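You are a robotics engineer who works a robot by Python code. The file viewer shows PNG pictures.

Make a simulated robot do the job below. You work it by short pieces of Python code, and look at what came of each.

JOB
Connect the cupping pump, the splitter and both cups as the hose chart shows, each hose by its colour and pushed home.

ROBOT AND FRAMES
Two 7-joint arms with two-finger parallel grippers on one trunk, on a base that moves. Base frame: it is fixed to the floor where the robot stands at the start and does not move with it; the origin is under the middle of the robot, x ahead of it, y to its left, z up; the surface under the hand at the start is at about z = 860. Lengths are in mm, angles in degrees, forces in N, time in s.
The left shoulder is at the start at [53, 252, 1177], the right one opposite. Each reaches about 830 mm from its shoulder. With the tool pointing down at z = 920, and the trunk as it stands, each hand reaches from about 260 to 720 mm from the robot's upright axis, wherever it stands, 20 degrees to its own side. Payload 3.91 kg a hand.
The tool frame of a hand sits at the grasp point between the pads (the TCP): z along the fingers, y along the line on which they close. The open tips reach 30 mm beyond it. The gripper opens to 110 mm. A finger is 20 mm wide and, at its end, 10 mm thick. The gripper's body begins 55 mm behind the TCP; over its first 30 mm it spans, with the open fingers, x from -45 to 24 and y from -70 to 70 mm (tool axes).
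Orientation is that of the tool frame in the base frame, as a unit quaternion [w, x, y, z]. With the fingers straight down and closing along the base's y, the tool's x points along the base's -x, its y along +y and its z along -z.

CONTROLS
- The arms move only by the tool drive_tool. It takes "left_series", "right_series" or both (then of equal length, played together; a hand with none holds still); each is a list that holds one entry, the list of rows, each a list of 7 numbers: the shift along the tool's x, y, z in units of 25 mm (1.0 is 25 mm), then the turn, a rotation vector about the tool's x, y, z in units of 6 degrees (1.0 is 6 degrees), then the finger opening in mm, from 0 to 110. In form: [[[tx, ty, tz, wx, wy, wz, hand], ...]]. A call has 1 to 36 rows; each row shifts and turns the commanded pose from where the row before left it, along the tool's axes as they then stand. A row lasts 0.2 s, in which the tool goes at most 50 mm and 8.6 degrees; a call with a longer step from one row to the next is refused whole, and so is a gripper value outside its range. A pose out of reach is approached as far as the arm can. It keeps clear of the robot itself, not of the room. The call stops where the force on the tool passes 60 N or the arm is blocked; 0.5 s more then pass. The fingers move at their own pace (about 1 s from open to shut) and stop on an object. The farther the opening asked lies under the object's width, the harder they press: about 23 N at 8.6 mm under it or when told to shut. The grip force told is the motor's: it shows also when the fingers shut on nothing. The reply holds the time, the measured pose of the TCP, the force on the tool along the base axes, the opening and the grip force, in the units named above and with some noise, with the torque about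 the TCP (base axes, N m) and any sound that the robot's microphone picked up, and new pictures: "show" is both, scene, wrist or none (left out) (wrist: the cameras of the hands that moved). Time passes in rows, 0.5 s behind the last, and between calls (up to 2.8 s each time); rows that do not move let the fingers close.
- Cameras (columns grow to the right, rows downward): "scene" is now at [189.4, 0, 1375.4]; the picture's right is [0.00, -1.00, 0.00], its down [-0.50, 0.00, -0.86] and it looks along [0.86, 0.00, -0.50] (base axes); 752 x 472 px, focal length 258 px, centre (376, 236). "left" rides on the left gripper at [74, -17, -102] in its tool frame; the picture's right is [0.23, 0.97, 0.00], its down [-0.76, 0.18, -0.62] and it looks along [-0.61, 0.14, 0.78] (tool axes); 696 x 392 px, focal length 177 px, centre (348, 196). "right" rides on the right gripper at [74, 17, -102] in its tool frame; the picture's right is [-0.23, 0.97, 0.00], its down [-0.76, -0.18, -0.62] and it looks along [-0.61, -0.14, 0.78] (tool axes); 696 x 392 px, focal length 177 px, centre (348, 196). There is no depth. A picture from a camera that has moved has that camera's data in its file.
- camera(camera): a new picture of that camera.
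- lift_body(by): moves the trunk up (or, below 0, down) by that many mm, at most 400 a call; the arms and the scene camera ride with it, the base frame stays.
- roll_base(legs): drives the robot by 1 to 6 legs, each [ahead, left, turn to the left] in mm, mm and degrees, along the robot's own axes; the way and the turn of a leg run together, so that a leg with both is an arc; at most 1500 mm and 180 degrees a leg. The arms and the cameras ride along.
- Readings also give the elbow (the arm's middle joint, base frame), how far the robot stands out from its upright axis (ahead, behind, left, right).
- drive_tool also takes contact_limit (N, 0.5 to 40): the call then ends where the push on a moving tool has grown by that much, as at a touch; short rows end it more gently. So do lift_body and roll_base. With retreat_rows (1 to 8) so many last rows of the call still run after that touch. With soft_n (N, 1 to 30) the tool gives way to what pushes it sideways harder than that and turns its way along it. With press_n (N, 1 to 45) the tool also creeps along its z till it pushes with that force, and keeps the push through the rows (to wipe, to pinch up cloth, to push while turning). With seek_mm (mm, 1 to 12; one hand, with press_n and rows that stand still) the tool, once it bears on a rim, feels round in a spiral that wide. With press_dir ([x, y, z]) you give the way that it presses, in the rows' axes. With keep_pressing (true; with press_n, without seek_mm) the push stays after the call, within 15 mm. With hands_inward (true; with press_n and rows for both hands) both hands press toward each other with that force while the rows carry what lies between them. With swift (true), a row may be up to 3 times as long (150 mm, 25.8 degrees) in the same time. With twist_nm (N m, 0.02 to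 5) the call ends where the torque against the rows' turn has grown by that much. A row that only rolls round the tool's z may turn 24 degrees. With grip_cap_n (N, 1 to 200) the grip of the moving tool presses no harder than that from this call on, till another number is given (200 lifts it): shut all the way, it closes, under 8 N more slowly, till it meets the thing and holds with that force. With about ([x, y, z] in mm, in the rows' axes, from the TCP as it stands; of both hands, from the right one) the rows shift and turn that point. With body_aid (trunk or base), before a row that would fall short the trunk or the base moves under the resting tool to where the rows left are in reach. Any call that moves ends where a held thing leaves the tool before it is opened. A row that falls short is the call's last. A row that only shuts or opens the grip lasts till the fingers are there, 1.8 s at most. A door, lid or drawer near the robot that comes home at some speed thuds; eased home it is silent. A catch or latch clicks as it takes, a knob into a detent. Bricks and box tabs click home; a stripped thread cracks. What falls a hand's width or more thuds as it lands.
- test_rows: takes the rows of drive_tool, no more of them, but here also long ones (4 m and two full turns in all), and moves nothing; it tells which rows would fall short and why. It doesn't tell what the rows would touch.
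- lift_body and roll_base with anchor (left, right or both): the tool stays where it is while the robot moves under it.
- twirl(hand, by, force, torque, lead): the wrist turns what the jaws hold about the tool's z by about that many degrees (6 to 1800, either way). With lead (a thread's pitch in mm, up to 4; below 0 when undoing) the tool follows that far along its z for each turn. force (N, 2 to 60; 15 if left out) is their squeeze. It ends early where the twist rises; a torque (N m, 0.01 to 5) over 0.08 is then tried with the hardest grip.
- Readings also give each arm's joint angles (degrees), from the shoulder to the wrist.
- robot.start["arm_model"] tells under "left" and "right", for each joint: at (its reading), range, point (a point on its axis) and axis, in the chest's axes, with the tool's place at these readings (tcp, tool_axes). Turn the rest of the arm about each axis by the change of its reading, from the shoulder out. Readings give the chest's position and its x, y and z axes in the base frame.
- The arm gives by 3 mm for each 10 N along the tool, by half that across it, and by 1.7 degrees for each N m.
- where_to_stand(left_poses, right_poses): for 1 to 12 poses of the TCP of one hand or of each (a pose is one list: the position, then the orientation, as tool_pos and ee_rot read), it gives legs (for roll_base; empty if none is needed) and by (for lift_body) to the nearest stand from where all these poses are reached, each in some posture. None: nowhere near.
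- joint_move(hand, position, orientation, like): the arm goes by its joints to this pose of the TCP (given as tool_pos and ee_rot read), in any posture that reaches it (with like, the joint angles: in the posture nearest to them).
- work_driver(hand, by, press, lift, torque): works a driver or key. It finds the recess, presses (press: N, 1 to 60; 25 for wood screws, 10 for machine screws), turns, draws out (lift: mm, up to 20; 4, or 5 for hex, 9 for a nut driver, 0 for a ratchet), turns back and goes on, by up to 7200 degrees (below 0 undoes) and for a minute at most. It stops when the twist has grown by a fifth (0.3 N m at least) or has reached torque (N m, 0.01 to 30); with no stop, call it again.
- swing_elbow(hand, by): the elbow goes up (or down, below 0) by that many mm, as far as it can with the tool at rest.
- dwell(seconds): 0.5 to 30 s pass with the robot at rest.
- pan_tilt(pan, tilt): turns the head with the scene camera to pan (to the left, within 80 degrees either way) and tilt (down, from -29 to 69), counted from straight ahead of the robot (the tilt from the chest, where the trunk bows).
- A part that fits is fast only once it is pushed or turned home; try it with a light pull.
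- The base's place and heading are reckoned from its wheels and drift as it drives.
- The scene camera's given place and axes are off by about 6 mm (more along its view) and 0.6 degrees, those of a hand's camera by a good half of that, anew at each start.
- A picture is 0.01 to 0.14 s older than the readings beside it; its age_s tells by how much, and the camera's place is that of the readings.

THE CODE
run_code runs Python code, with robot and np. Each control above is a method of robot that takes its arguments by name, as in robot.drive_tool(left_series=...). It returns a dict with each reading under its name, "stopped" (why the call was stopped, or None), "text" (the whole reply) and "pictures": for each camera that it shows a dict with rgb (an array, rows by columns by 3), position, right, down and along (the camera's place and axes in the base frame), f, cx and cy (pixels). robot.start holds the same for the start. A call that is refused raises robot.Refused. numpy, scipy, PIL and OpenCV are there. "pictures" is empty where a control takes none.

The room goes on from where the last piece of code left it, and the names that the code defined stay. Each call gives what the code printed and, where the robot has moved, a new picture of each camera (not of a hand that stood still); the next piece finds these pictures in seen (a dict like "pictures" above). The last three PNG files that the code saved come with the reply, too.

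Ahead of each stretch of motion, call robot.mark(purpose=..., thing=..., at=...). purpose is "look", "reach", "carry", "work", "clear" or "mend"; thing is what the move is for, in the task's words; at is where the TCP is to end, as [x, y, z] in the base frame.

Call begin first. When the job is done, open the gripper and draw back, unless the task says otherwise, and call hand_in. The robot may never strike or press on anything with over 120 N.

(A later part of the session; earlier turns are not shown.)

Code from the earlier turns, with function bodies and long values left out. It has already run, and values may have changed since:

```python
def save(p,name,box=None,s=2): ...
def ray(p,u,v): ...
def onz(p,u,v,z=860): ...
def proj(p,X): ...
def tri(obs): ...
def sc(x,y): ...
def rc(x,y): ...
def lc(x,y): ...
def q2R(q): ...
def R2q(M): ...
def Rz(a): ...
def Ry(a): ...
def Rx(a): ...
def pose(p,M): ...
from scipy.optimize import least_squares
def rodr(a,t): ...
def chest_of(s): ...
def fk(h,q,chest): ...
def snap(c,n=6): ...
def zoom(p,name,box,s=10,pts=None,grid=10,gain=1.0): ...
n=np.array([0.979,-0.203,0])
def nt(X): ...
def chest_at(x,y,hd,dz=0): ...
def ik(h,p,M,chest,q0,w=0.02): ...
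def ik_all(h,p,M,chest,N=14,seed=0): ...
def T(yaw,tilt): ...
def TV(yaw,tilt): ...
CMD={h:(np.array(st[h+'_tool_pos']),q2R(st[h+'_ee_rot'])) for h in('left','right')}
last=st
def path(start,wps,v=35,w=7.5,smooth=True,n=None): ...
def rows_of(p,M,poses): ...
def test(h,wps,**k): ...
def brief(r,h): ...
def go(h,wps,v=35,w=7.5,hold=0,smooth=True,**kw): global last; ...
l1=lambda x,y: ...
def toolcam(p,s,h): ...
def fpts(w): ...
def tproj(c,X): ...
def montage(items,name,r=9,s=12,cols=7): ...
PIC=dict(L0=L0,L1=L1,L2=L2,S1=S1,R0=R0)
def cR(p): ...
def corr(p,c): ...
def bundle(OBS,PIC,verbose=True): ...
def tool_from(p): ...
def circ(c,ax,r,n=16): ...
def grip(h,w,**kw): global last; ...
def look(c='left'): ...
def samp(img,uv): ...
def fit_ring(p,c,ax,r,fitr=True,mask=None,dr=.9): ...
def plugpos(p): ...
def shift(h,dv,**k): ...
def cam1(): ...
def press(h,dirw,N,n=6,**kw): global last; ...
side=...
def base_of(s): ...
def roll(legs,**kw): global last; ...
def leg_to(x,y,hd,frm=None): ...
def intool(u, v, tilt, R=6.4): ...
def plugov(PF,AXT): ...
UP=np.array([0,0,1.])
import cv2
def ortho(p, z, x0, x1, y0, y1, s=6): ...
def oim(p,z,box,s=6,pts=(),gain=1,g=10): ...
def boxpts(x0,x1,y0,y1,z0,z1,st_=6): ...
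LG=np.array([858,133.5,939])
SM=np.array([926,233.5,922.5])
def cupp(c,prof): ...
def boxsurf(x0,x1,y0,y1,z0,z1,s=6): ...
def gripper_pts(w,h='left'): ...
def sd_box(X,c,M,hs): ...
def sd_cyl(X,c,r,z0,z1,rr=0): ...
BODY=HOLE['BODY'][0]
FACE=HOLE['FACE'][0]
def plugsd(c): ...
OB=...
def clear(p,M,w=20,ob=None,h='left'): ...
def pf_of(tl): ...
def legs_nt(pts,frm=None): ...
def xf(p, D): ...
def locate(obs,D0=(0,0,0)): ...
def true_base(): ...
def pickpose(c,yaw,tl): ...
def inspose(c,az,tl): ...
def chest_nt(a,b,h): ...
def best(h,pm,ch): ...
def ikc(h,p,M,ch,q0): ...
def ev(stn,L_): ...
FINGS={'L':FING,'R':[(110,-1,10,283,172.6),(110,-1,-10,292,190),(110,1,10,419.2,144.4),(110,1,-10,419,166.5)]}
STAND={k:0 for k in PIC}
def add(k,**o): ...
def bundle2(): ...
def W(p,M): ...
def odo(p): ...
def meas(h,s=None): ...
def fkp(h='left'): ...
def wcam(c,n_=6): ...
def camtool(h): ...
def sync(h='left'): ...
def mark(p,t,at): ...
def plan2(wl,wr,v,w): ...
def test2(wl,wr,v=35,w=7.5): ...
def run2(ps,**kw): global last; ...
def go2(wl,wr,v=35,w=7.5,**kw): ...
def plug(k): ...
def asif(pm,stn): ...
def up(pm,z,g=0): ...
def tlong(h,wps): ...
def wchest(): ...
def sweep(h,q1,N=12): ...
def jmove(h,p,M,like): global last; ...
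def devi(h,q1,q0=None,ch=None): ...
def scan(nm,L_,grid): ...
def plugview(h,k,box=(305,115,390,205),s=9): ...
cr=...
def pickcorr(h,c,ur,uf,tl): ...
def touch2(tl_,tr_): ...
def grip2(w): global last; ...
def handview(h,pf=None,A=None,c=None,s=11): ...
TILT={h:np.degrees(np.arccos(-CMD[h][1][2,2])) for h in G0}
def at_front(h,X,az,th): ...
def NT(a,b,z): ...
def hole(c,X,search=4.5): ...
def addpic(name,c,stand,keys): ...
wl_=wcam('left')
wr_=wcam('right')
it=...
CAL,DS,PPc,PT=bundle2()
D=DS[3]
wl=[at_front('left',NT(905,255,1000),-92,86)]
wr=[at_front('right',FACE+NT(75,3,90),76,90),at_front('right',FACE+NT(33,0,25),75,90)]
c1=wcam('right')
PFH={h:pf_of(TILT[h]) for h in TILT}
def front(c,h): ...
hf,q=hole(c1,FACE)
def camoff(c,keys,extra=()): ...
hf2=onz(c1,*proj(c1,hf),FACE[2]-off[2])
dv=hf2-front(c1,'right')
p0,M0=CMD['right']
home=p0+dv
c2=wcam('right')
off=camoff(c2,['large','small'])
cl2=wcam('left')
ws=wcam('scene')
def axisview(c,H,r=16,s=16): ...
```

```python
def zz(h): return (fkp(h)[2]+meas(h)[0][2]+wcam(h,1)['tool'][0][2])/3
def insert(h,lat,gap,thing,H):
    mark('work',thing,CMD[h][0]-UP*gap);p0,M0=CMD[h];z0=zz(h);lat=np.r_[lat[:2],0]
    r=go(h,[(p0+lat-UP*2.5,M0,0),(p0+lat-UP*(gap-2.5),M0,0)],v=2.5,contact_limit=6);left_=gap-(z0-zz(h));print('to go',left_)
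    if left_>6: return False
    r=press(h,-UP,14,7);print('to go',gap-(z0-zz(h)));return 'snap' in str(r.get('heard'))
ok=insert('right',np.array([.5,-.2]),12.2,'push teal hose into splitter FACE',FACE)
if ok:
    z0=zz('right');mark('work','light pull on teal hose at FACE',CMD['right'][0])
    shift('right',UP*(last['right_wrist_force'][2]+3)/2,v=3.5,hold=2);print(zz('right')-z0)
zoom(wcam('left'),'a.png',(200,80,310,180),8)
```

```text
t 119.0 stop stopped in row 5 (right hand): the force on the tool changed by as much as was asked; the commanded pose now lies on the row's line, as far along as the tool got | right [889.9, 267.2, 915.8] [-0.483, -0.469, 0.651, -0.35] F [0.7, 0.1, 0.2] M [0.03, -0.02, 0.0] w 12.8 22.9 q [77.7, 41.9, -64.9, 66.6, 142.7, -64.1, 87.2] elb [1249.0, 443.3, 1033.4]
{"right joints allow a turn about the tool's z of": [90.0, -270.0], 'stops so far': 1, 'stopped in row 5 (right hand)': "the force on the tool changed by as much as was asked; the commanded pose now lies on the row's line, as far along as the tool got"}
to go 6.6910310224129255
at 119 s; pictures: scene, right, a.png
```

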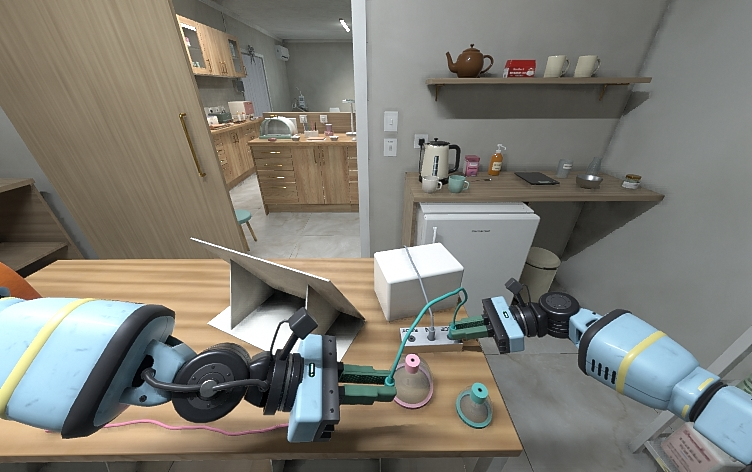

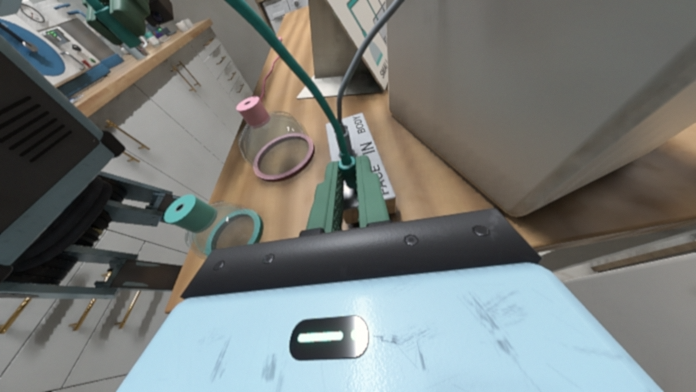

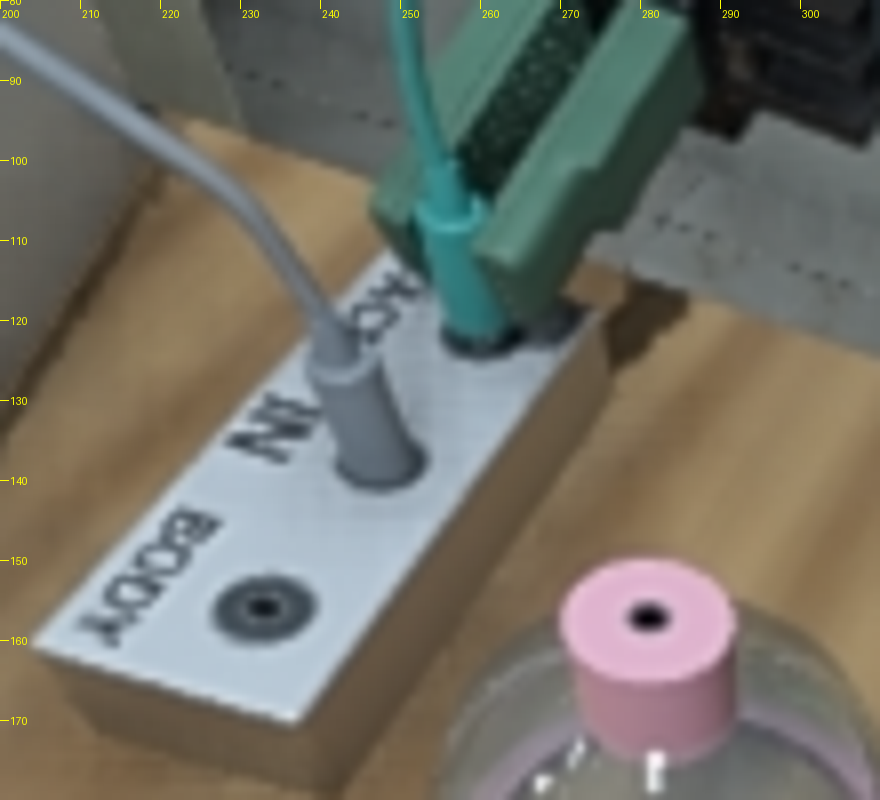

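```python
c3=wcam('right');off=camoff(c3,['large','small']);print('plug-hole',front(c3,'right')+off-FACE)
cl3=wcam('left');ws=wcam('scene')
Hl=onz(cl3,260.2,121.6,887);Hs=FACE+hole(ws,BODY)[0]-BODY
def cylview(c,H,z,r=16,s=16):
    u,v=proj(c,H+UP*15);return zoom(c,None,(int(u)-r,int(v)-r,int(u)+r,int(v)+r),s,[proj(c,X) for X in circ(H,UP,8.8)+circ(H+UP*(z+26),UP,6.4)],gain=1.2)
side([oim(c3,887-off[2],(765,810,230,275),11,circ(front(c3,'right'),UP,8.8,20)),cylview(cl3,Hl,5.5),cylview(ws,Hs,5.5)],'a.png')
```

```text
off [-0.53  0.36 -0.07] res [-0.21 -0.14  0.17  0.11]
plug-hole [-0.49  0.35  6.08]
at 119 s; pictures: a.png
```

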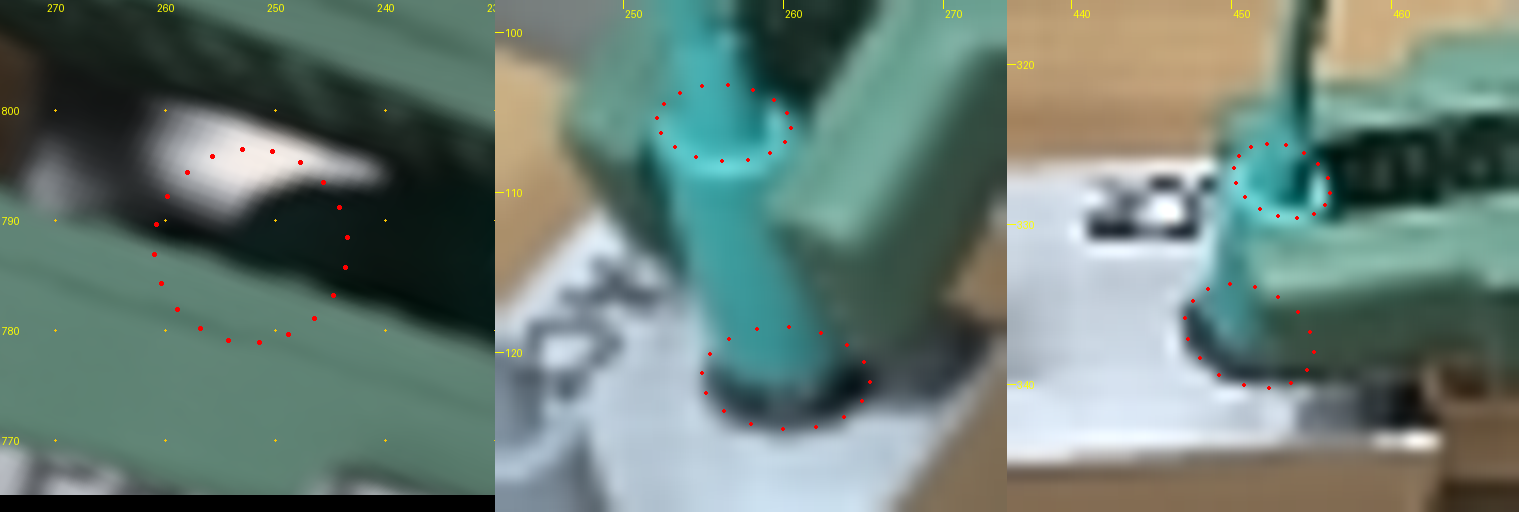

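```python
def home_pull(h,thing,pullN=3):
    z0=zz(h);r=press(h,-UP,14,7);print('sank',z0-zz(h))
    if 'snap' in str(r.get('heard')):
        z0=zz(h);mark('work',thing,CMD[h][0])
        shift(h,UP*(last[h+'_wrist_force'][2]+pullN)/2,v=3.5,hold=2);print('rose',zz(h)-z0);return True
home_pull('right','light pull on teal hose at FACE')
zoom(wcam('left'),'a.png',(200,80,310,180),8)
```

```text
t 120.5 stop None | right [891.9, 268.3, 909.3] [-0.486, -0.47, 0.647, -0.351] F [1.5, 0.2, 15.7] M [-0.26, 0.01, 0.07] w 12.8 22.9 q [77.0, 41.1, -64.5, 65.1, 142.9, -64.8, 85.8] elb [1250.9, 440.2, 1033.2]
{'left_mean force': [-0.03, -0.03, -0.15], 'right_mean force': [1.32, 0.48, 9.35], "right joints allow a turn about the tool's z of": [90.0, -270.0], 'heard': 'snap', 'stops so far': 1}
sank 6.13336516747097
t 121.8 stop None | right [889.9, 268.1, 910.3] [-0.478, -0.471, 0.654, -0.349] F [0.5, -1.6, -6.6] M [0.12, -0.01, -0.05] w 12.8 23.0 q [77.5, 41.6, -64.8, 66.3, 141.8, -64.2, 87.4] elb [1249.1, 443.8, 1036.8]
{'left_mean force': [-0.05, -0.12, -0.29], 'right_mean force': [-0.73, 0.2, -4.88], "right joints allow a turn about the tool's z of": [90.0, -270.0], 'stops so far': 1}
rose 0.9551228604622111
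at 122 s; pictures: scene, right, a.png
```

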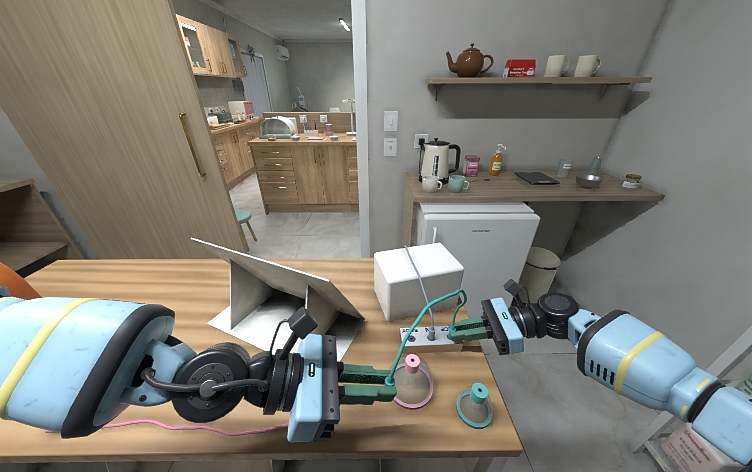

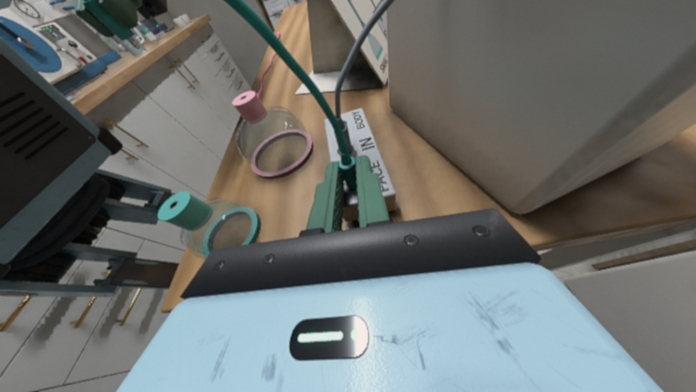

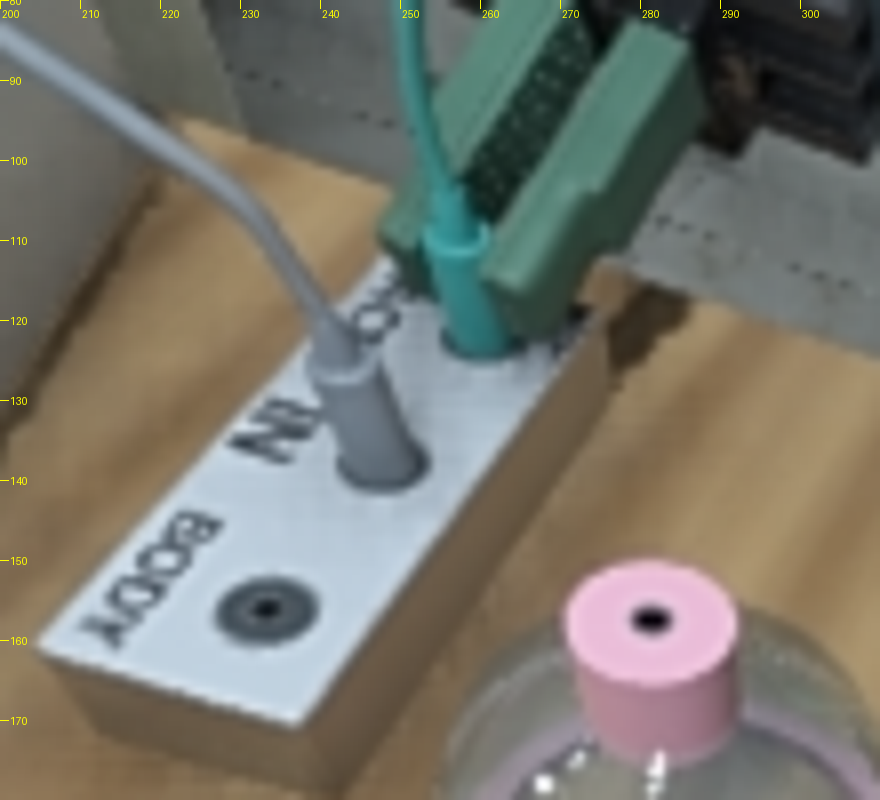

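```python
AZ=-66;Mz=T(AZ,-73)
wl=[at_front('left',SM+NT(12,-55,60),-75,90),at_front('left',SM-Mz[:,1]*7+UP*22,AZ,90)]
print([clear(p,M,13) for p,M,_ in wl])
t_=test('left',wl+[at_front('left',SM-UP*7,AZ,90)],v=15,w=4)
mark('clear','teal hose at splitter FACE',NT(930,570,1080))
grip('right',28);sync('right');ps,Ms=CMD['right']
wr=[(ps-Ms[:,2]*50+UP*5,Ms,28),(NT(800,560,1010),T(85,-50),28),(NT(930,570,1080),T(100,-15),28)]
if 'every row' in t_['text'] and test2(wl,wr,v=26,w=6):
    mark('carry','teal hose to small cup',inspose(SM,AZ,17)[0])
    go2(wl,wr,v=26,w=6)
    c1=wcam('left');hf,q=hole(c1,SM);print(hf-SM,q,front(c1,'left'),c1['tool'][1]@PFH['left'][1])
    side([zoom(c1,None,(310,150,390,230),9,[proj(c1,hf)]),handview('left',*PFH['left'],c=c1)],'a.png')
```

```text
[{'table': 119, 'pump': 202, 'large': 70, 'small': 77, 'chart': 133, 'brace': 169, 'split': 155, 'inplug': 137}, {'table': 81, 'pump': 202, 'large': 41, 'small': 27, 'chart': 177, 'brace': 214, 'split': 121, 'inplug': 120}]
15 every row is in reach
t 123.6 stop None | right [889.7, 268.2, 910.7] [-0.479, -0.471, 0.654, -0.348] F [0.3, 0.3, 0.0] M [-0.02, -0.01, 0.0] w 27.4 0.0 q [77.6, 41.5, -64.8, 66.0, 141.7, -64.4, 87.5] elb [1249.1, 443.8, 1036.8]
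{'left_mean force': [-0.21, -0.03, 0.35], 'right_mean force': [-0.04, -0.16, -0.36], "right joints allow a turn about the tool's z of": [90.0, -270.0], 'stops so far': 1}
15 every row is in reach
t 127.1 stop None | left [1019.5, 191.9, 969.0] [-0.492, 0.454, 0.662, 0.337] F [-0.5, -0.1, -0.9] M [-0.01, -0.01, 0.0] w 12.9 22.8 q [124.3, -0.5, -128.9, 112.9, -12.6, -54.2, -52.1] elb [972.1, -183.9, 1224.4]
{"left joints allow a turn about the tool's z of": [40.0, -270.0], "right joints allow a turn about the tool's z of": [50.0, -290.0], 'stops so far': 1}
t 127.1 stop None | right [1128.8, 348.6, 1078.9] [0.093, 0.74, -0.66, 0.094] F [0.2, -0.4, 0.2] M [0.01, -0.01, -0.01] w 27.4 0.1 q [105.3, 76.0, -65.2, 121.3, 111.5, -98.7, 117.2] elb [1393.3, 527.5, 1173.5]
{"left joints allow a turn about the tool's z of": [40.0, -270.0], "right joints allow a turn about the tool's z of": [50.0, -290.0], 'stops so far': 1}
[2.5  1.33 0.  ] 0.885696291923523 [919.83 230.13 945.34] [-0.  0. -1.]
at 127 s; pictures: scene, right, left, a.png
```

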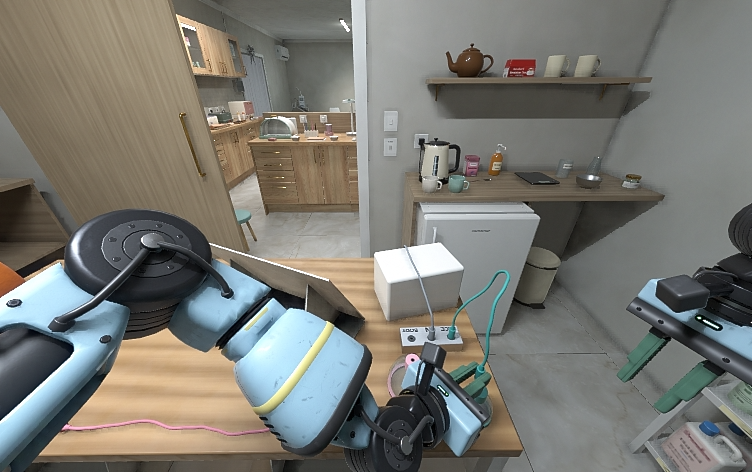

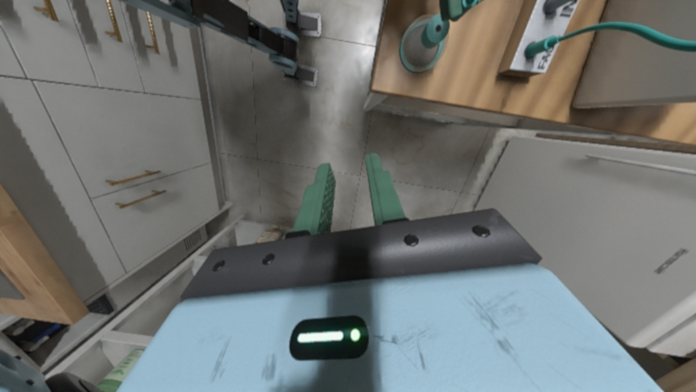

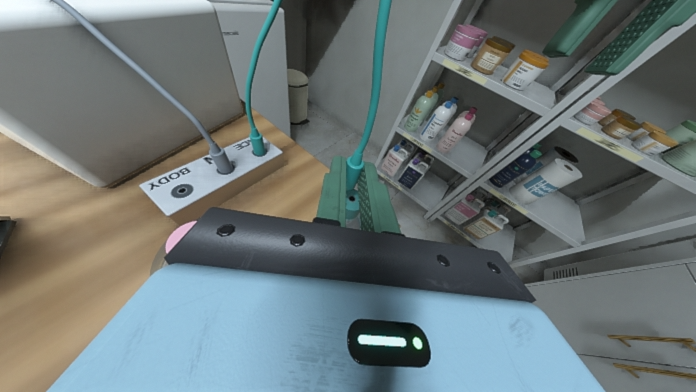

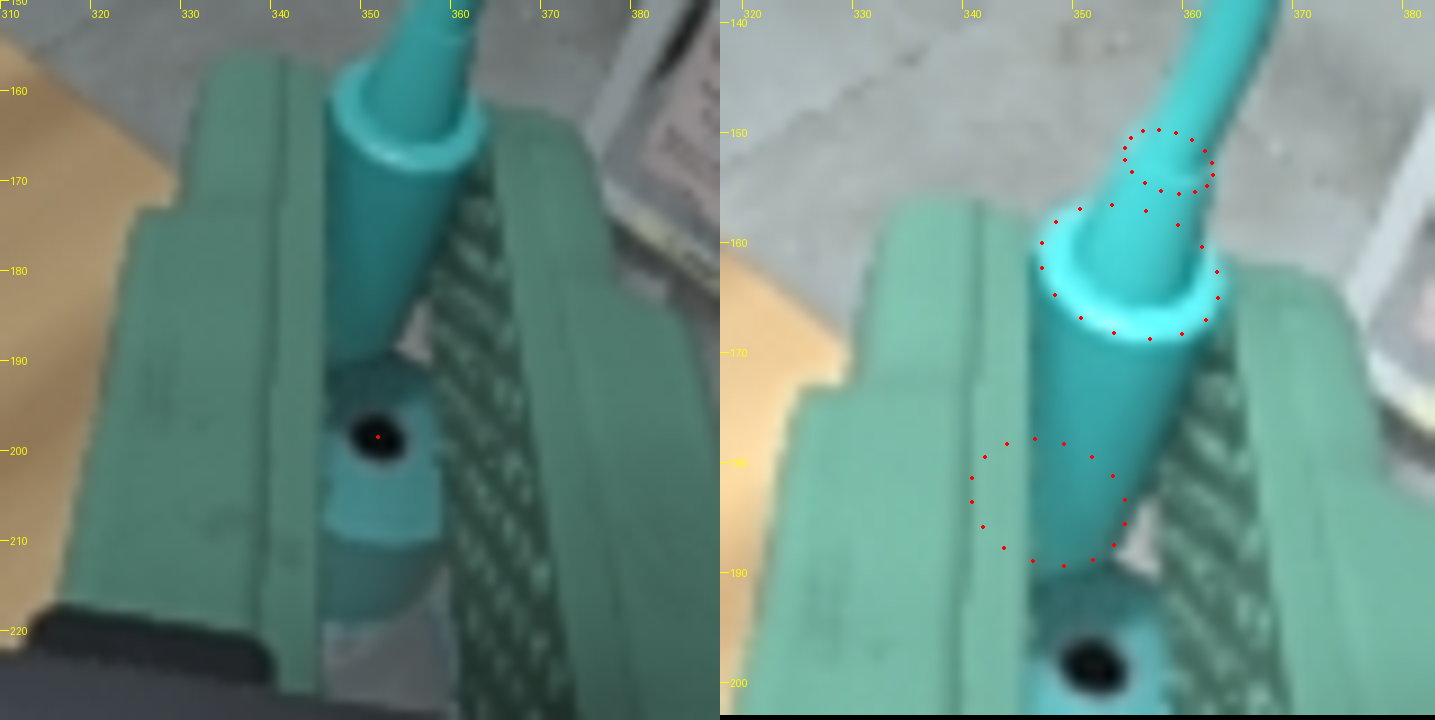

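```python
off=camoff(c1,['BODY','small']);print('z est',zz('left')-c1['tool'][0][2])
hf2=onz(c1,*proj(c1,hf),SM[2]-off[2]);dv=hf2-front(c1,'left');print(dv)
p0,M0=CMD['left'];home=p0+dv;z0=zz('left')
mark('work','push teal hose into small cup',home)
r=go('left',[(home+UP*15,M0,0),(home+UP*2.5,M0,0)],v=2.8,contact_limit=5);print('to go',-dv[2]-(z0-zz('left')))
c2=wcam('left');cr2=wcam('right')
side([zoom(cr2,None,(390,0,480,80),8,gain=1.4),handview('left',*PFH['left'],c=c2)],'a.png')
```

```text
off [-2.5  -0.92 -0.5 ] res [ 0.03  0.01 -0.07  0.01]
z est 0.7050768037132684
[  8.04   3.61 -21.26]
t 129.3 stop None | left [1029.1, 193.8, 951.6] [-0.494, 0.454, 0.659, 0.34] F [-1.2, -2.1, 4.0] M [0.04, 0.08, 0.06] w 12.9 23.5 q [121.4, -1.9, -129.6, 111.6, -14.2, -56.1, -52.4] elb [973.5, -175.9, 1204.7]
{"left joints allow a turn about the tool's z of": [30.0, -270.0], 'stops so far': 1}
to go 4.582401937603777
at 129 s; pictures: scene, left, a.png
```

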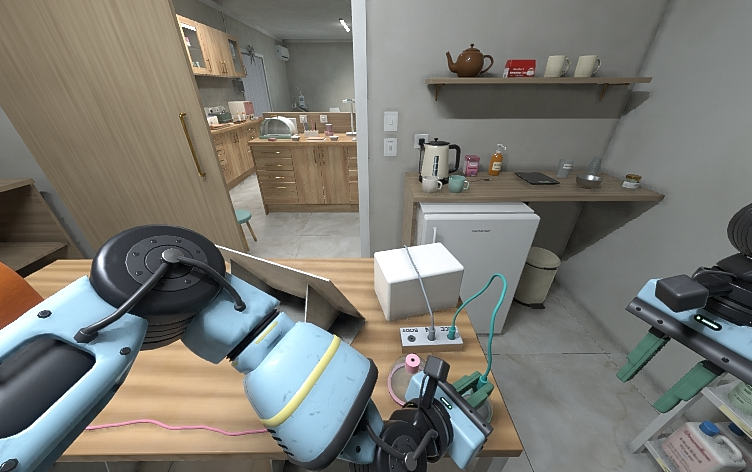

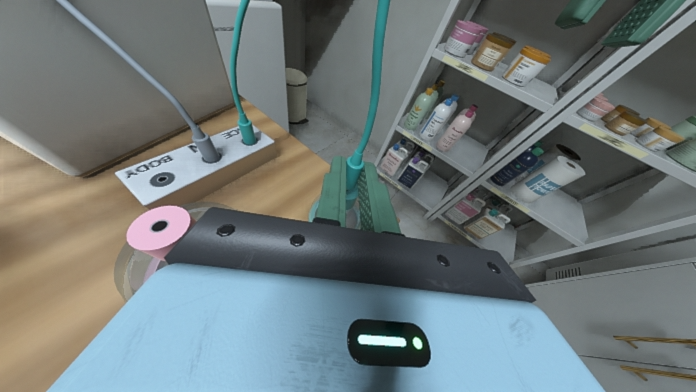

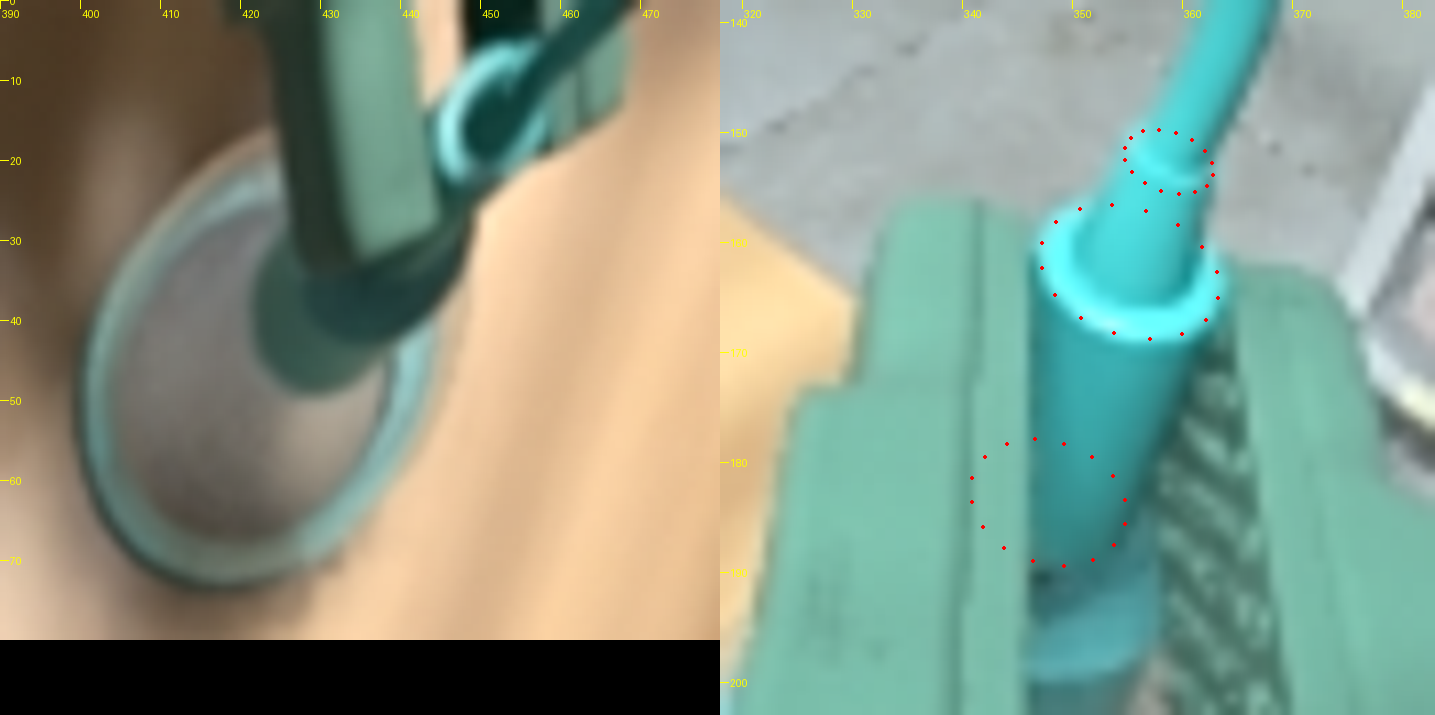

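```python
off=camoff(c2,['BODY','large']);e=front(c2,'left')+off-SM;print('plug-hole',e,c2['tool'][1]@PFH['left'][1])
side([zoom(c2,None,(325,160,380,215),14,[proj(c2,X-off) for X in circ(SM,UP,13,30)+circ(SM,UP,2.8,10)],gain=1.8)],'a.png')
```

```text
off [-1.31 -0.45 -0.17] res [ 0.54  0.14 -0.32 -0.08]
plug-hole [-0.07  0.34  5.54] [-0.  0. -1.]
at 129 s; pictures: a.png
```

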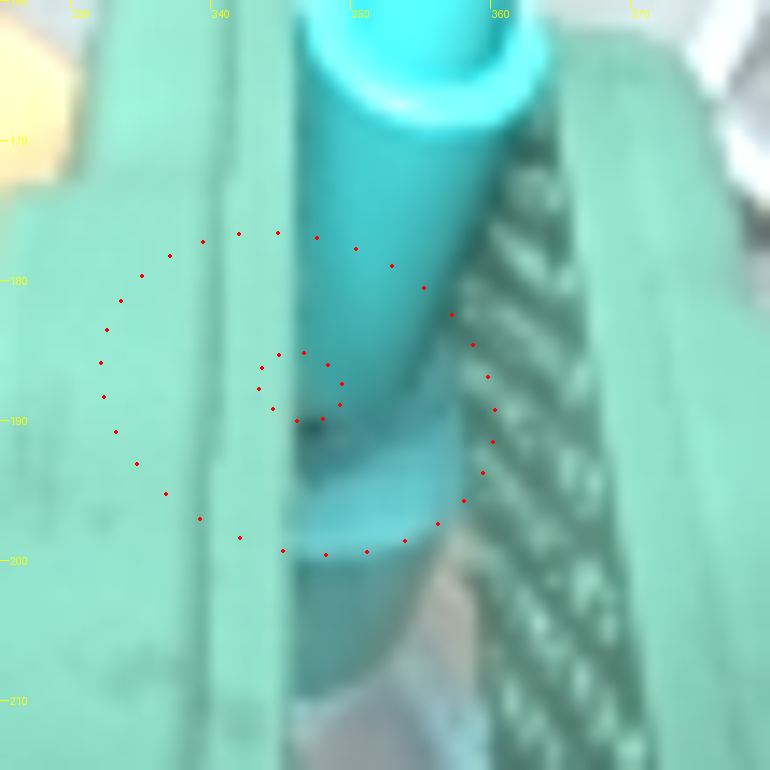

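```python
home_pull('left','light pull on teal hose at small cup',1.5)
c3=wcam('left');off=camoff(c3,['BODY','large']);print('plug-hole',front(c3,'left')+off-SM)
side([zoom(cr2,None,(390,0,480,80),6,gain=1.4),zoom(wcam('right'),None,(390,0,480,80),6,gain=1.4),zoom(c3,None,(325,160,380,215),9,[proj(c3,X-off) for X in circ(SM,UP,13,30)],gain=1.8)],'a.png')
```

```text
t 131.0 stop None | left [1028.3, 195.0, 945.5] [-0.497, 0.453, 0.657, 0.341] F [-0.5, -2.2, 13.3] M [0.21, 0.1, 0.07] w 12.9 23.1 q [119.9, -2.0, -129.9, 110.8, -15.6, -56.6, -52.3] elb [974.7, -177.2, 1196.7]
{'left_mean force': [-0.43, -1.47, 8.6], 'right_mean force': [0.01, 0.1, -0.33], "left joints allow a turn about the tool's z of": [40.0, -270.0], 'heard': 'snap', 'stops so far': 1}
sank 6.555164180138831
t 132.2 stop None | left [1029.7, 195.7, 947.5] [-0.491, 0.455, 0.662, 0.338] F [-0.4, -0.7, -0.9] M [-0.01, -0.05, 0.0] w 12.9 22.4 q [120.8, -2.2, -129.6, 111.2, -13.8, -56.0, -52.8] elb [975.6, -171.7, 1201.0]
{'left_mean force': [0.01, 0.32, -1.76], 'right_mean force': [0.43, 0.1, 0.17], "left joints allow a turn about the tool's z of": [30.0, -270.0], 'stops so far': 1}
rose 1.8889535051719122
off [ 0.05  0.32 -0.68] res [ 0.38  0.29 -0.22 -0.15]
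plug-hole [0.8  1.11 0.34]
at 132 s; pictures: scene, left, a.png
```

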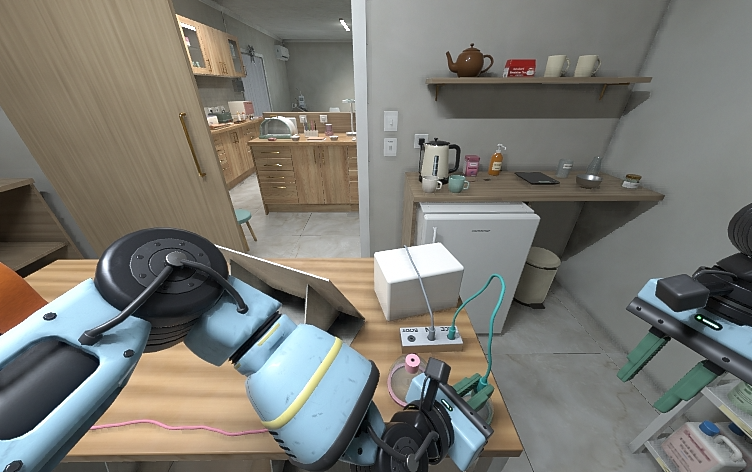

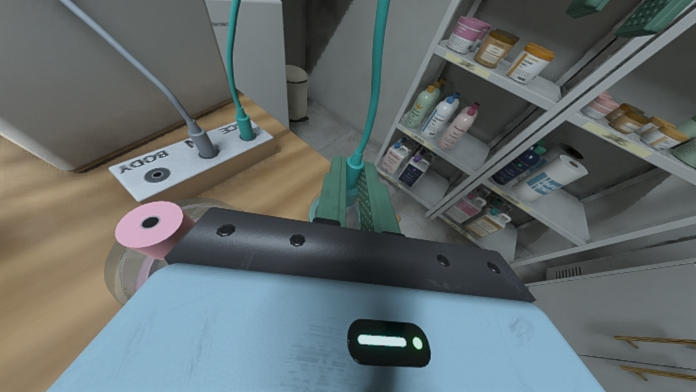

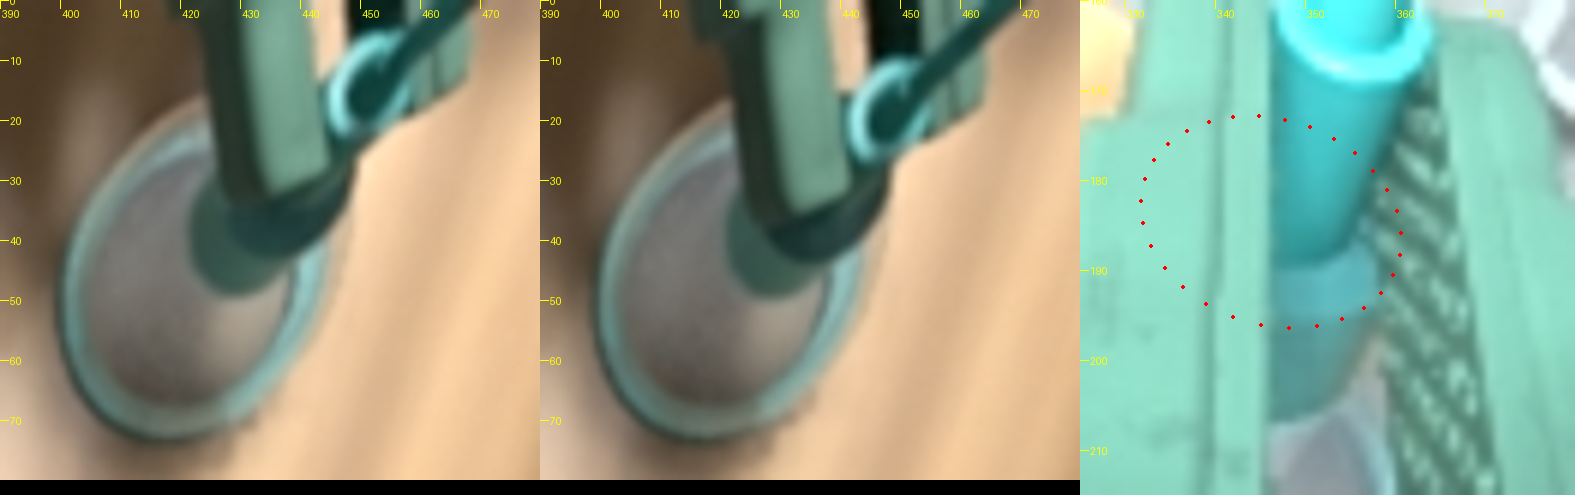

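```python
mark('clear','teal hose at small cup',NT(880,-10,1040))
grip('left',28);sync('left');ps,Ms=CMD['left']
wp=[(ps-Ms[:,2]*50+UP*5,Ms,28),(NT(900,230,1030),T(-88,-65),28),(NT(890,90,1045),T(-92,-30),28),(NT(880,-10,1040),T(-88,10),28)]
print([min(clear(p,M,28).items(),key=lambda a:a[1]) for p,M,_ in path((*CMD['left'],28),wp)])
if 'every row' in test('left',wp)['text']: go('left',wp)
TLP=22
gL=pickpose(*plug('P2'),TLP);gR=pickpose(*plug('P1'),17)
for stn in((1400,-80,-15),(1370,-60,-20),(1350,-60,-25),(1380,-20,-20)):
    print(stn)
    tlong('right',[up(asif(gR,stn),80,30),up(asif(gR,stn),0,30),up(asif(gR,stn),60),(*asif((NT(960,200,1040),T(60,-60)),stn),0),up(asif(inspose(LG+n*60,8,17),stn),60),up(asif(inspose(LG,8,17),stn),-6)])
    tlong('left',[up(asif(gL,stn),80,30),up(asif(gL,stn),0,30),up(asif(gL,stn),60),(*asif((NT(930,-100,1030),T(-95,-65)),stn),0),up(asif(inspose(BODY+n*90,-70,TLP),stn),90),up(asif(inspose(BODY,-79,TLP),stn),-6)])
```

```text
t 132.8 stop None | left [1027.7, 196.0, 947.4] [-0.492, 0.454, 0.662, 0.337] F [0.2, -0.1, -0.1] M [-0.01, 0.05, -0.01] w 27.7 0.0 q [120.8, -2.2, -129.5, 111.2, -13.7, -55.9, -52.8] elb [975.0, -174.6, 1202.8]
{'left_mean force': [0.17, 0.21, -0.51], 'right_mean force': [0.25, -0.32, 0.18], "left joints allow a turn about the tool's z of": [30.0, -270.0], 'stops so far': 1}
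[('small', 15), ('small', 42), ('large', 56), ('large', 57), ('large', 71), ('large', 91), ('chart', 89), ('chart', 87), ('chart', 91), ('chart', 96), ('chart', 101), ('chart', 104), ('chart', 106), ('brace', 100), ('chart', 92), ('chart', 84), ('chart', 80)]
17 every row is in reach
t 136.7 stop None | left [929.8, -198.1, 1040.9] [0.063, 0.714, 0.694, -0.063] F [-0.5, -0.3, -0.4] M [0.02, -0.01, 0.0] w 27.7 0.1 q [161.9, 35.0, -142.6, 118.1, -63.7, 68.4, -18.9] elb [1042.6, -411.8, 1374.8]
{"left joints allow a turn about the tool's z of": [160.0, -190.0], 'stops so far': 1}
(1400, -80, -15)
right every row is in reach
left left hand would fall short: row 6 (row 6: the arm would meet the robot's body; short by 61.0 mm and 4.0 degrees; the last pose is in reach with the trunk moved by -100.0 mm; with body_aid the robot looks for a place from which the rows are in reach)
(1370, -60, -20)
right every row is in reach
left every row is in reach
(1350, -60, -25)
right every row is in reach
left left hand would fall short: row 5 (row 5: joint 5 at its end (1 is at the shoulder); short by 34.0 mm and 2.0 degrees; another posture of the arm reaches the last pose; with body_aid the robot looks for a place from which the rows are in reach)
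(1380, -20, -20)
right every row is in reach
left every row is in reach
at 137 s; pictures: scene, left
```

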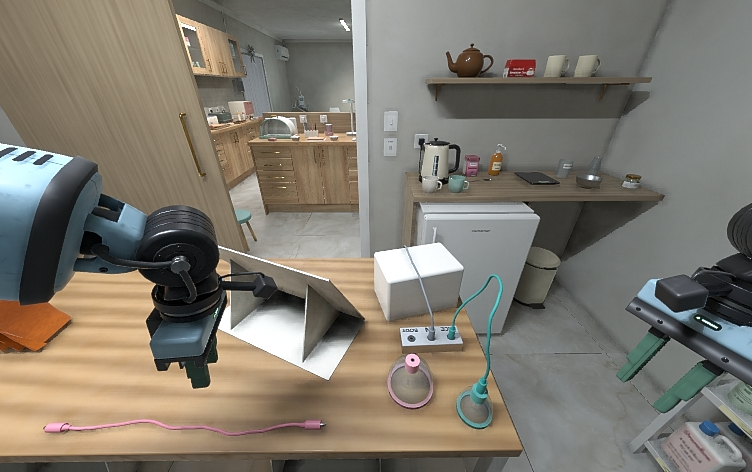

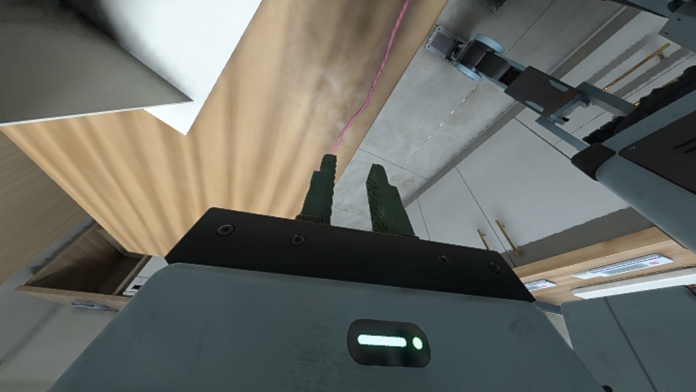

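```python
c=wcam('left');ws=wcam('scene')
print('plate',onz(c,186,135,861.5),'brace foot',onz(c,193,101,862),onz(PPc['S9'],410,352,862),'brace top',tri([(PPc['S9'],423.3,276.5),(ws,305,286)]))
chL=PT['chL'].copy();topL=np.array([780.4,-.6,1088.5]);chR=np.array([467,-216,865.]);e1=(chL-chR)/np.linalg.norm(chL-chR);eb=np.array([e1[1],-e1[0],0]);e2=(topL-chL)/np.linalg.norm(topL-chL)
bf=onz(c,193,101,862);print('inset',(chL-bf)@e1,'back',(bf-chL)@eb,'top back',(topL-chL)@eb,e1@e2)
OB['faceplug']=plugsd(FACE);OB['smplug']=lambda X:sd_cyl(X,SM,7,920,1080)
def mc(p,M,w=14,h='left'): return min(((k,v) for k,v in clear(p,M,w,h=h).items() if k!='split'),key=lambda a:a[1])
for tl in(20,23,26):
  for z in(0,15,30,45,60):
    print(tl,z,[(az,)+mc(*inspose(BODY+UP*z,az,tl)) for az in(-82,-79,-76,-72,-66,-58)])
```

```text
plate [ 605.65 -319.12  861.5 ] brace foot [ 638.43 -254.93  862.  ] [761.91 -76.1  862.  ] brace top (array([ 728.36,  -48.69, 1042.88]), [array([0.1, 0.7]), array([-0. , -0.7])])
inset 289.9892980145323 back 162.15132154299326 top back 129.93692435613923 -0.0016719760865281856
20 0 [(-82, 'brace', 5), (-79, 'large', 7), (-76, 'large', 4), (-72, 'large', -1), (-66, 'large', -6), (-58, 'large', -7)]
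20 15 [(-82, 'chart', 5), (-79, 'chart', 9), (-76, 'chart', 13), (-72, 'large', 12), (-66, 'large', 7), (-58, 'large', -3)]
20 30 [(-82, 'chart', 3), (-79, 'chart', 7), (-76, 'chart', 11), (-72, 'chart', 16), (-66, 'large', 12), (-58, 'large', 2)]
20 45 [(-82, 'chart', 1), (-79, 'chart', 5), (-76, 'chart', 9), (-72, 'chart', 14), (-66, 'large', 20), (-58, 'large', 17)]
20 60 [(-82, 'chart', -1), (-79, 'chart', 2), (-76, 'chart', 6), (-72, 'chart', 12), (-66, 'chart', 22), (-58, 'large', 32)]
23 0 [(-82, 'brace', 7), (-79, 'large', 10), (-76, 'large', 7), (-72, 'large', 3), (-66, 'large', -1), (-58, 'large', -5)]
23 15 [(-82, 'chart', 5), (-79, 'chart', 9), (-76, 'chart', 13), (-72, 'large', 16), (-66, 'large', 8), (-58, 'large', -1)]
23 30 [(-82, 'chart', 3), (-79, 'chart', 7), (-76, 'chart', 11), (-72, 'chart', 17), (-66, 'large', 13), (-58, 'large', 6)]
23 45 [(-82, 'chart', 1), (-79, 'chart', 4), (-76, 'chart', 9), (-72, 'chart', 14), (-66, 'chart', 23), (-58, 'large', 21)]
23 60 [(-82, 'chart', -3), (-79, 'chart', 2), (-76, 'chart', 6), (-72, 'chart', 12), (-66, 'chart', 21), (-58, 'large', 34)]
26 0 [(-82, 'chart', 8), (-79, 'chart', 12), (-76, 'large', 10), (-72, 'large', 6), (-66, 'large', 3), (-58, 'large', -5)]
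26 15 [(-82, 'chart', 5), (-79, 'chart', 9), (-76, 'chart', 13), (-72, 'large', 17), (-66, 'large', 9), (-58, 'large', 1)]
26 30 [(-82, 'chart', 2), (-79, 'chart', 6), (-76, 'chart', 11), (-72, 'chart', 17), (-66, 'large', 15), (-58, 'large', 11)]
26 45 [(-82, 'chart', -4), (-79, 'chart', 3), (-76, 'chart', 8), (-72, 'chart', 14), (-66, 'chart', 23), (-58, 'large', 26)]
26 60 [(-82, 'chart', -4), (-79, 'chart', -3), (-76, 'chart', 1), (-72, 'chart', 10), (-66, 'chart', 21), (-58, 'chart', 34)]
at 137 s; pictures: none, as the robot has not moved
```

```python
TLP=23
mark('reach','pink hose, both plugs',gL[0])
r=roll(legs_nt([(1372,-35,160)],true_base()))
ws=wcam('scene')
o=[]
for k in('large','BODY'):
    X,q=hole(ws,PT[k],14);print(k,X-PT[k],q);o.append((corr(ws['raw'],CAL['S']),PT[k],proj(ws,X)))
LM={k:PT[k] for k in('large','BODY','spFR','spBL','plate','P1f','P1r','P2r','P2f')}
montage([(k,ws,*proj(ws,X)) for k,X in LM.items()],'a.png',cols=5,r=12,s=12)
```

```text
t 139.6 stop None | left [908.2, -317.1, 1039.7] [0.051, 0.821, 0.564, -0.072] F [-0.6, 1.0, 0.8] M [0.01, -0.03, 0.01] w 27.7 0.0 q [161.8, 35.0, -142.6, 118.1, -63.7, 68.3, -18.9] elb [943.6, -559.6, 1375.2]
{'stops so far': 1}
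[1395.6, -349.9, 145.6] [486.0, 280.0, 504.0, 641.0]
large [-3.83 -3.33  0.  ] 0.9441089034080505
BODY [-3.83 -3.67  0.  ] 0.8824586272239685
at 140 s; pictures: scene, right, left, a.png
```

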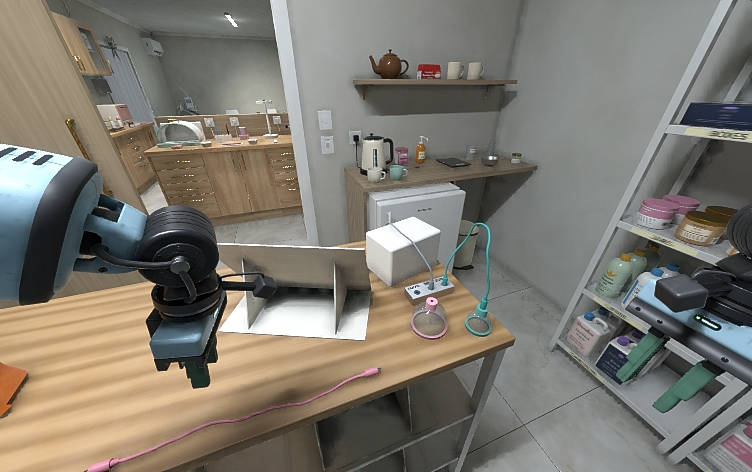

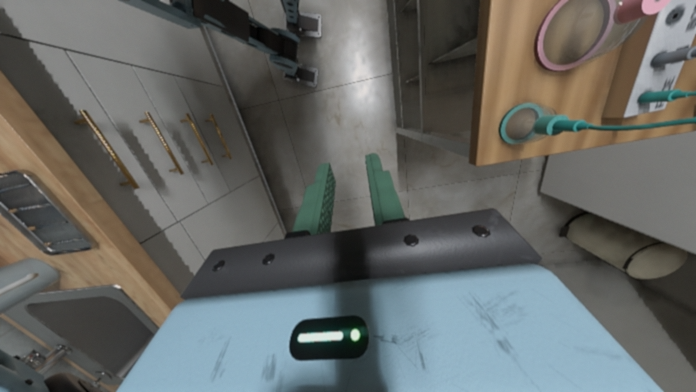

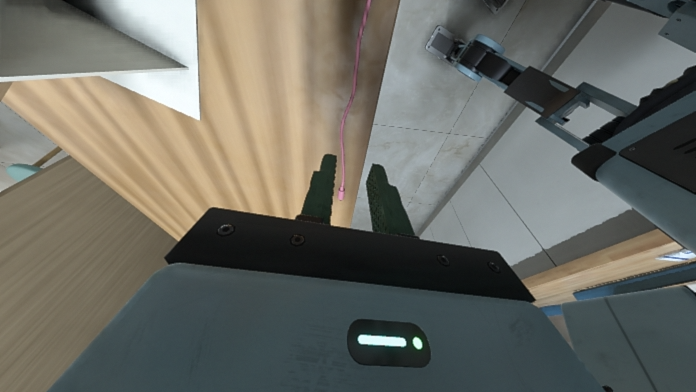

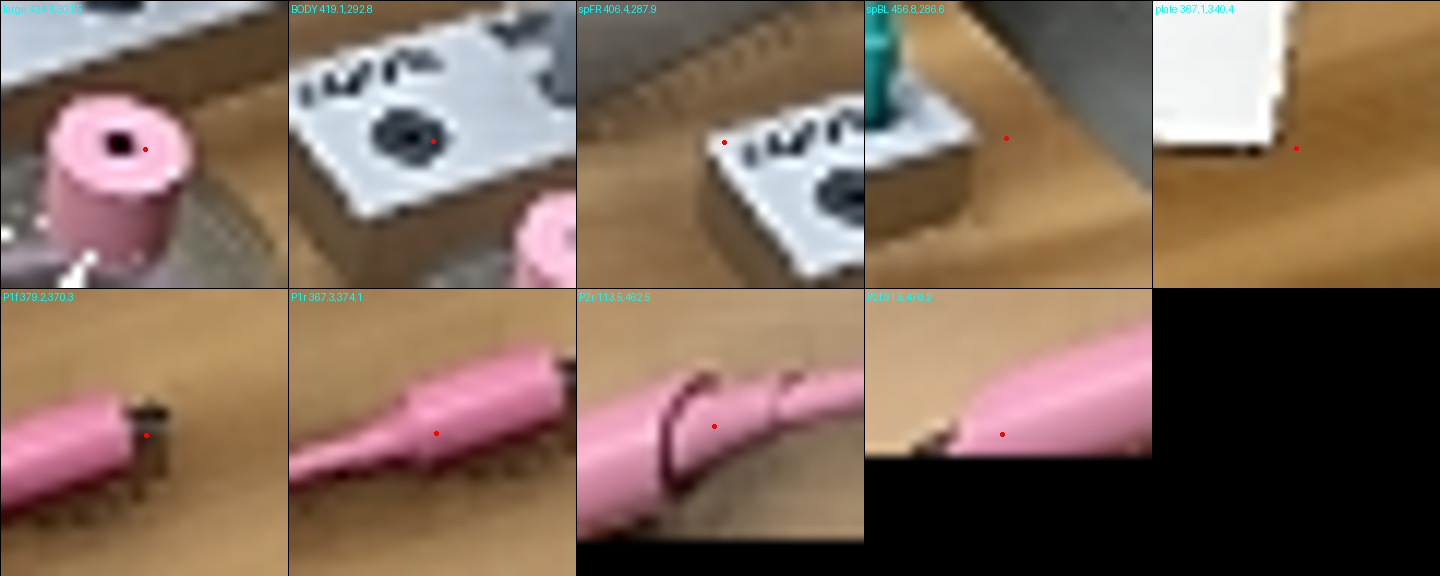

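```python
sr=corr(ws['raw'],CAL['S'])
D=locate(o+[(sr,PT['plate'],(365.2,340.3)),(sr,PT['P1f'],(377.5,369.8)),(sr,PT['P1r'],(365.4,373.8)),(sr,PT['P2r'],(111.6,463.2))],D);DS[4]=np.array(D)
sync('left');sync('right')
gL=pickpose(*plug('P2'),TLP);gR=pickpose(*plug('P1'),17)
wl=[(gL[0]+NT(0,15,65),gL[1],30),up(gL,20,30)];wr=[(NT(980,200,1030),T(80,8),30),(gR[0]+NT(12,0,65),gR[1],30),up(gR,20,30)]
print([mc(p,M,30,'right') for p,M,_ in path((*CMD['right'],28),wr)])
if test2(wl,wr,v=30):
    mark('reach','pink hose, both plugs',gL[0])
    go2(wl,wr,v=30)
    cl,i1=plugview('left','P2');cr,i2=plugview('right','P1');side([i1,i2],'a.png')
```

```text
drift [-77.17 -33.99   2.92] res [ 0.23 -0.04  0.16 -0.06  0.15 -0.29 -0.05  0.02  0.16 -0.17 -0.42 -0.08]
[('smplug', 208), ('smplug', 189), ('smplug', 175), ('smplug', 166), ('smplug', 165), ('table', 171), ('table', 157), ('table', 141), ('table', 123), ('table', 104), ('table', 86), ('table', 64), ('table', 37), ('table', 20)]
16 every row is in reach
t 143.2 stop None | left [858.9, -490.0, 911.1] [0.122, 0.774, 0.6, -0.159] F [-0.3, -0.2, -1.0] M [-0.03, -0.01, 0.0] w 30.5 0.0 q [127.0, 70.4, -123.8, 122.2, -104.1, 92.3, -17.1] elb [927.3, -703.7, 1192.1]
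{"left joints allow a turn about the tool's z of": [150.0, -190.0], "right joints allow a turn about the tool's z of": [20.0, -320.0], 'stops so far': 1}
t 143.2 stop None | right [964.7, -79.3, 911.8] [0.117, -0.594, 0.791, 0.089] F [1.2, 0.4, -0.4] M [-0.02, 0.01, -0.01] w 30.6 0.2 q [108.0, -2.1, -98.5, 72.0, 78.8, -94.7, 146.7] elb [1198.9, 37.9, 1144.2]
{"left joints allow a turn about the tool's z of": [150.0, -190.0], "right joints allow a turn about the tool's z of": [20.0, -320.0], 'stops so far': 1}
left [ 805.68 -479.59  912.33] [ 804.69 -478.63  911.41] [ 805.44 -478.04  911.58]
right [889.25 -63.56 911.42] [890.4  -63.89 911.57] [889.41 -64.   911.71]
at 143 s; pictures: scene, right, left, a.png
```

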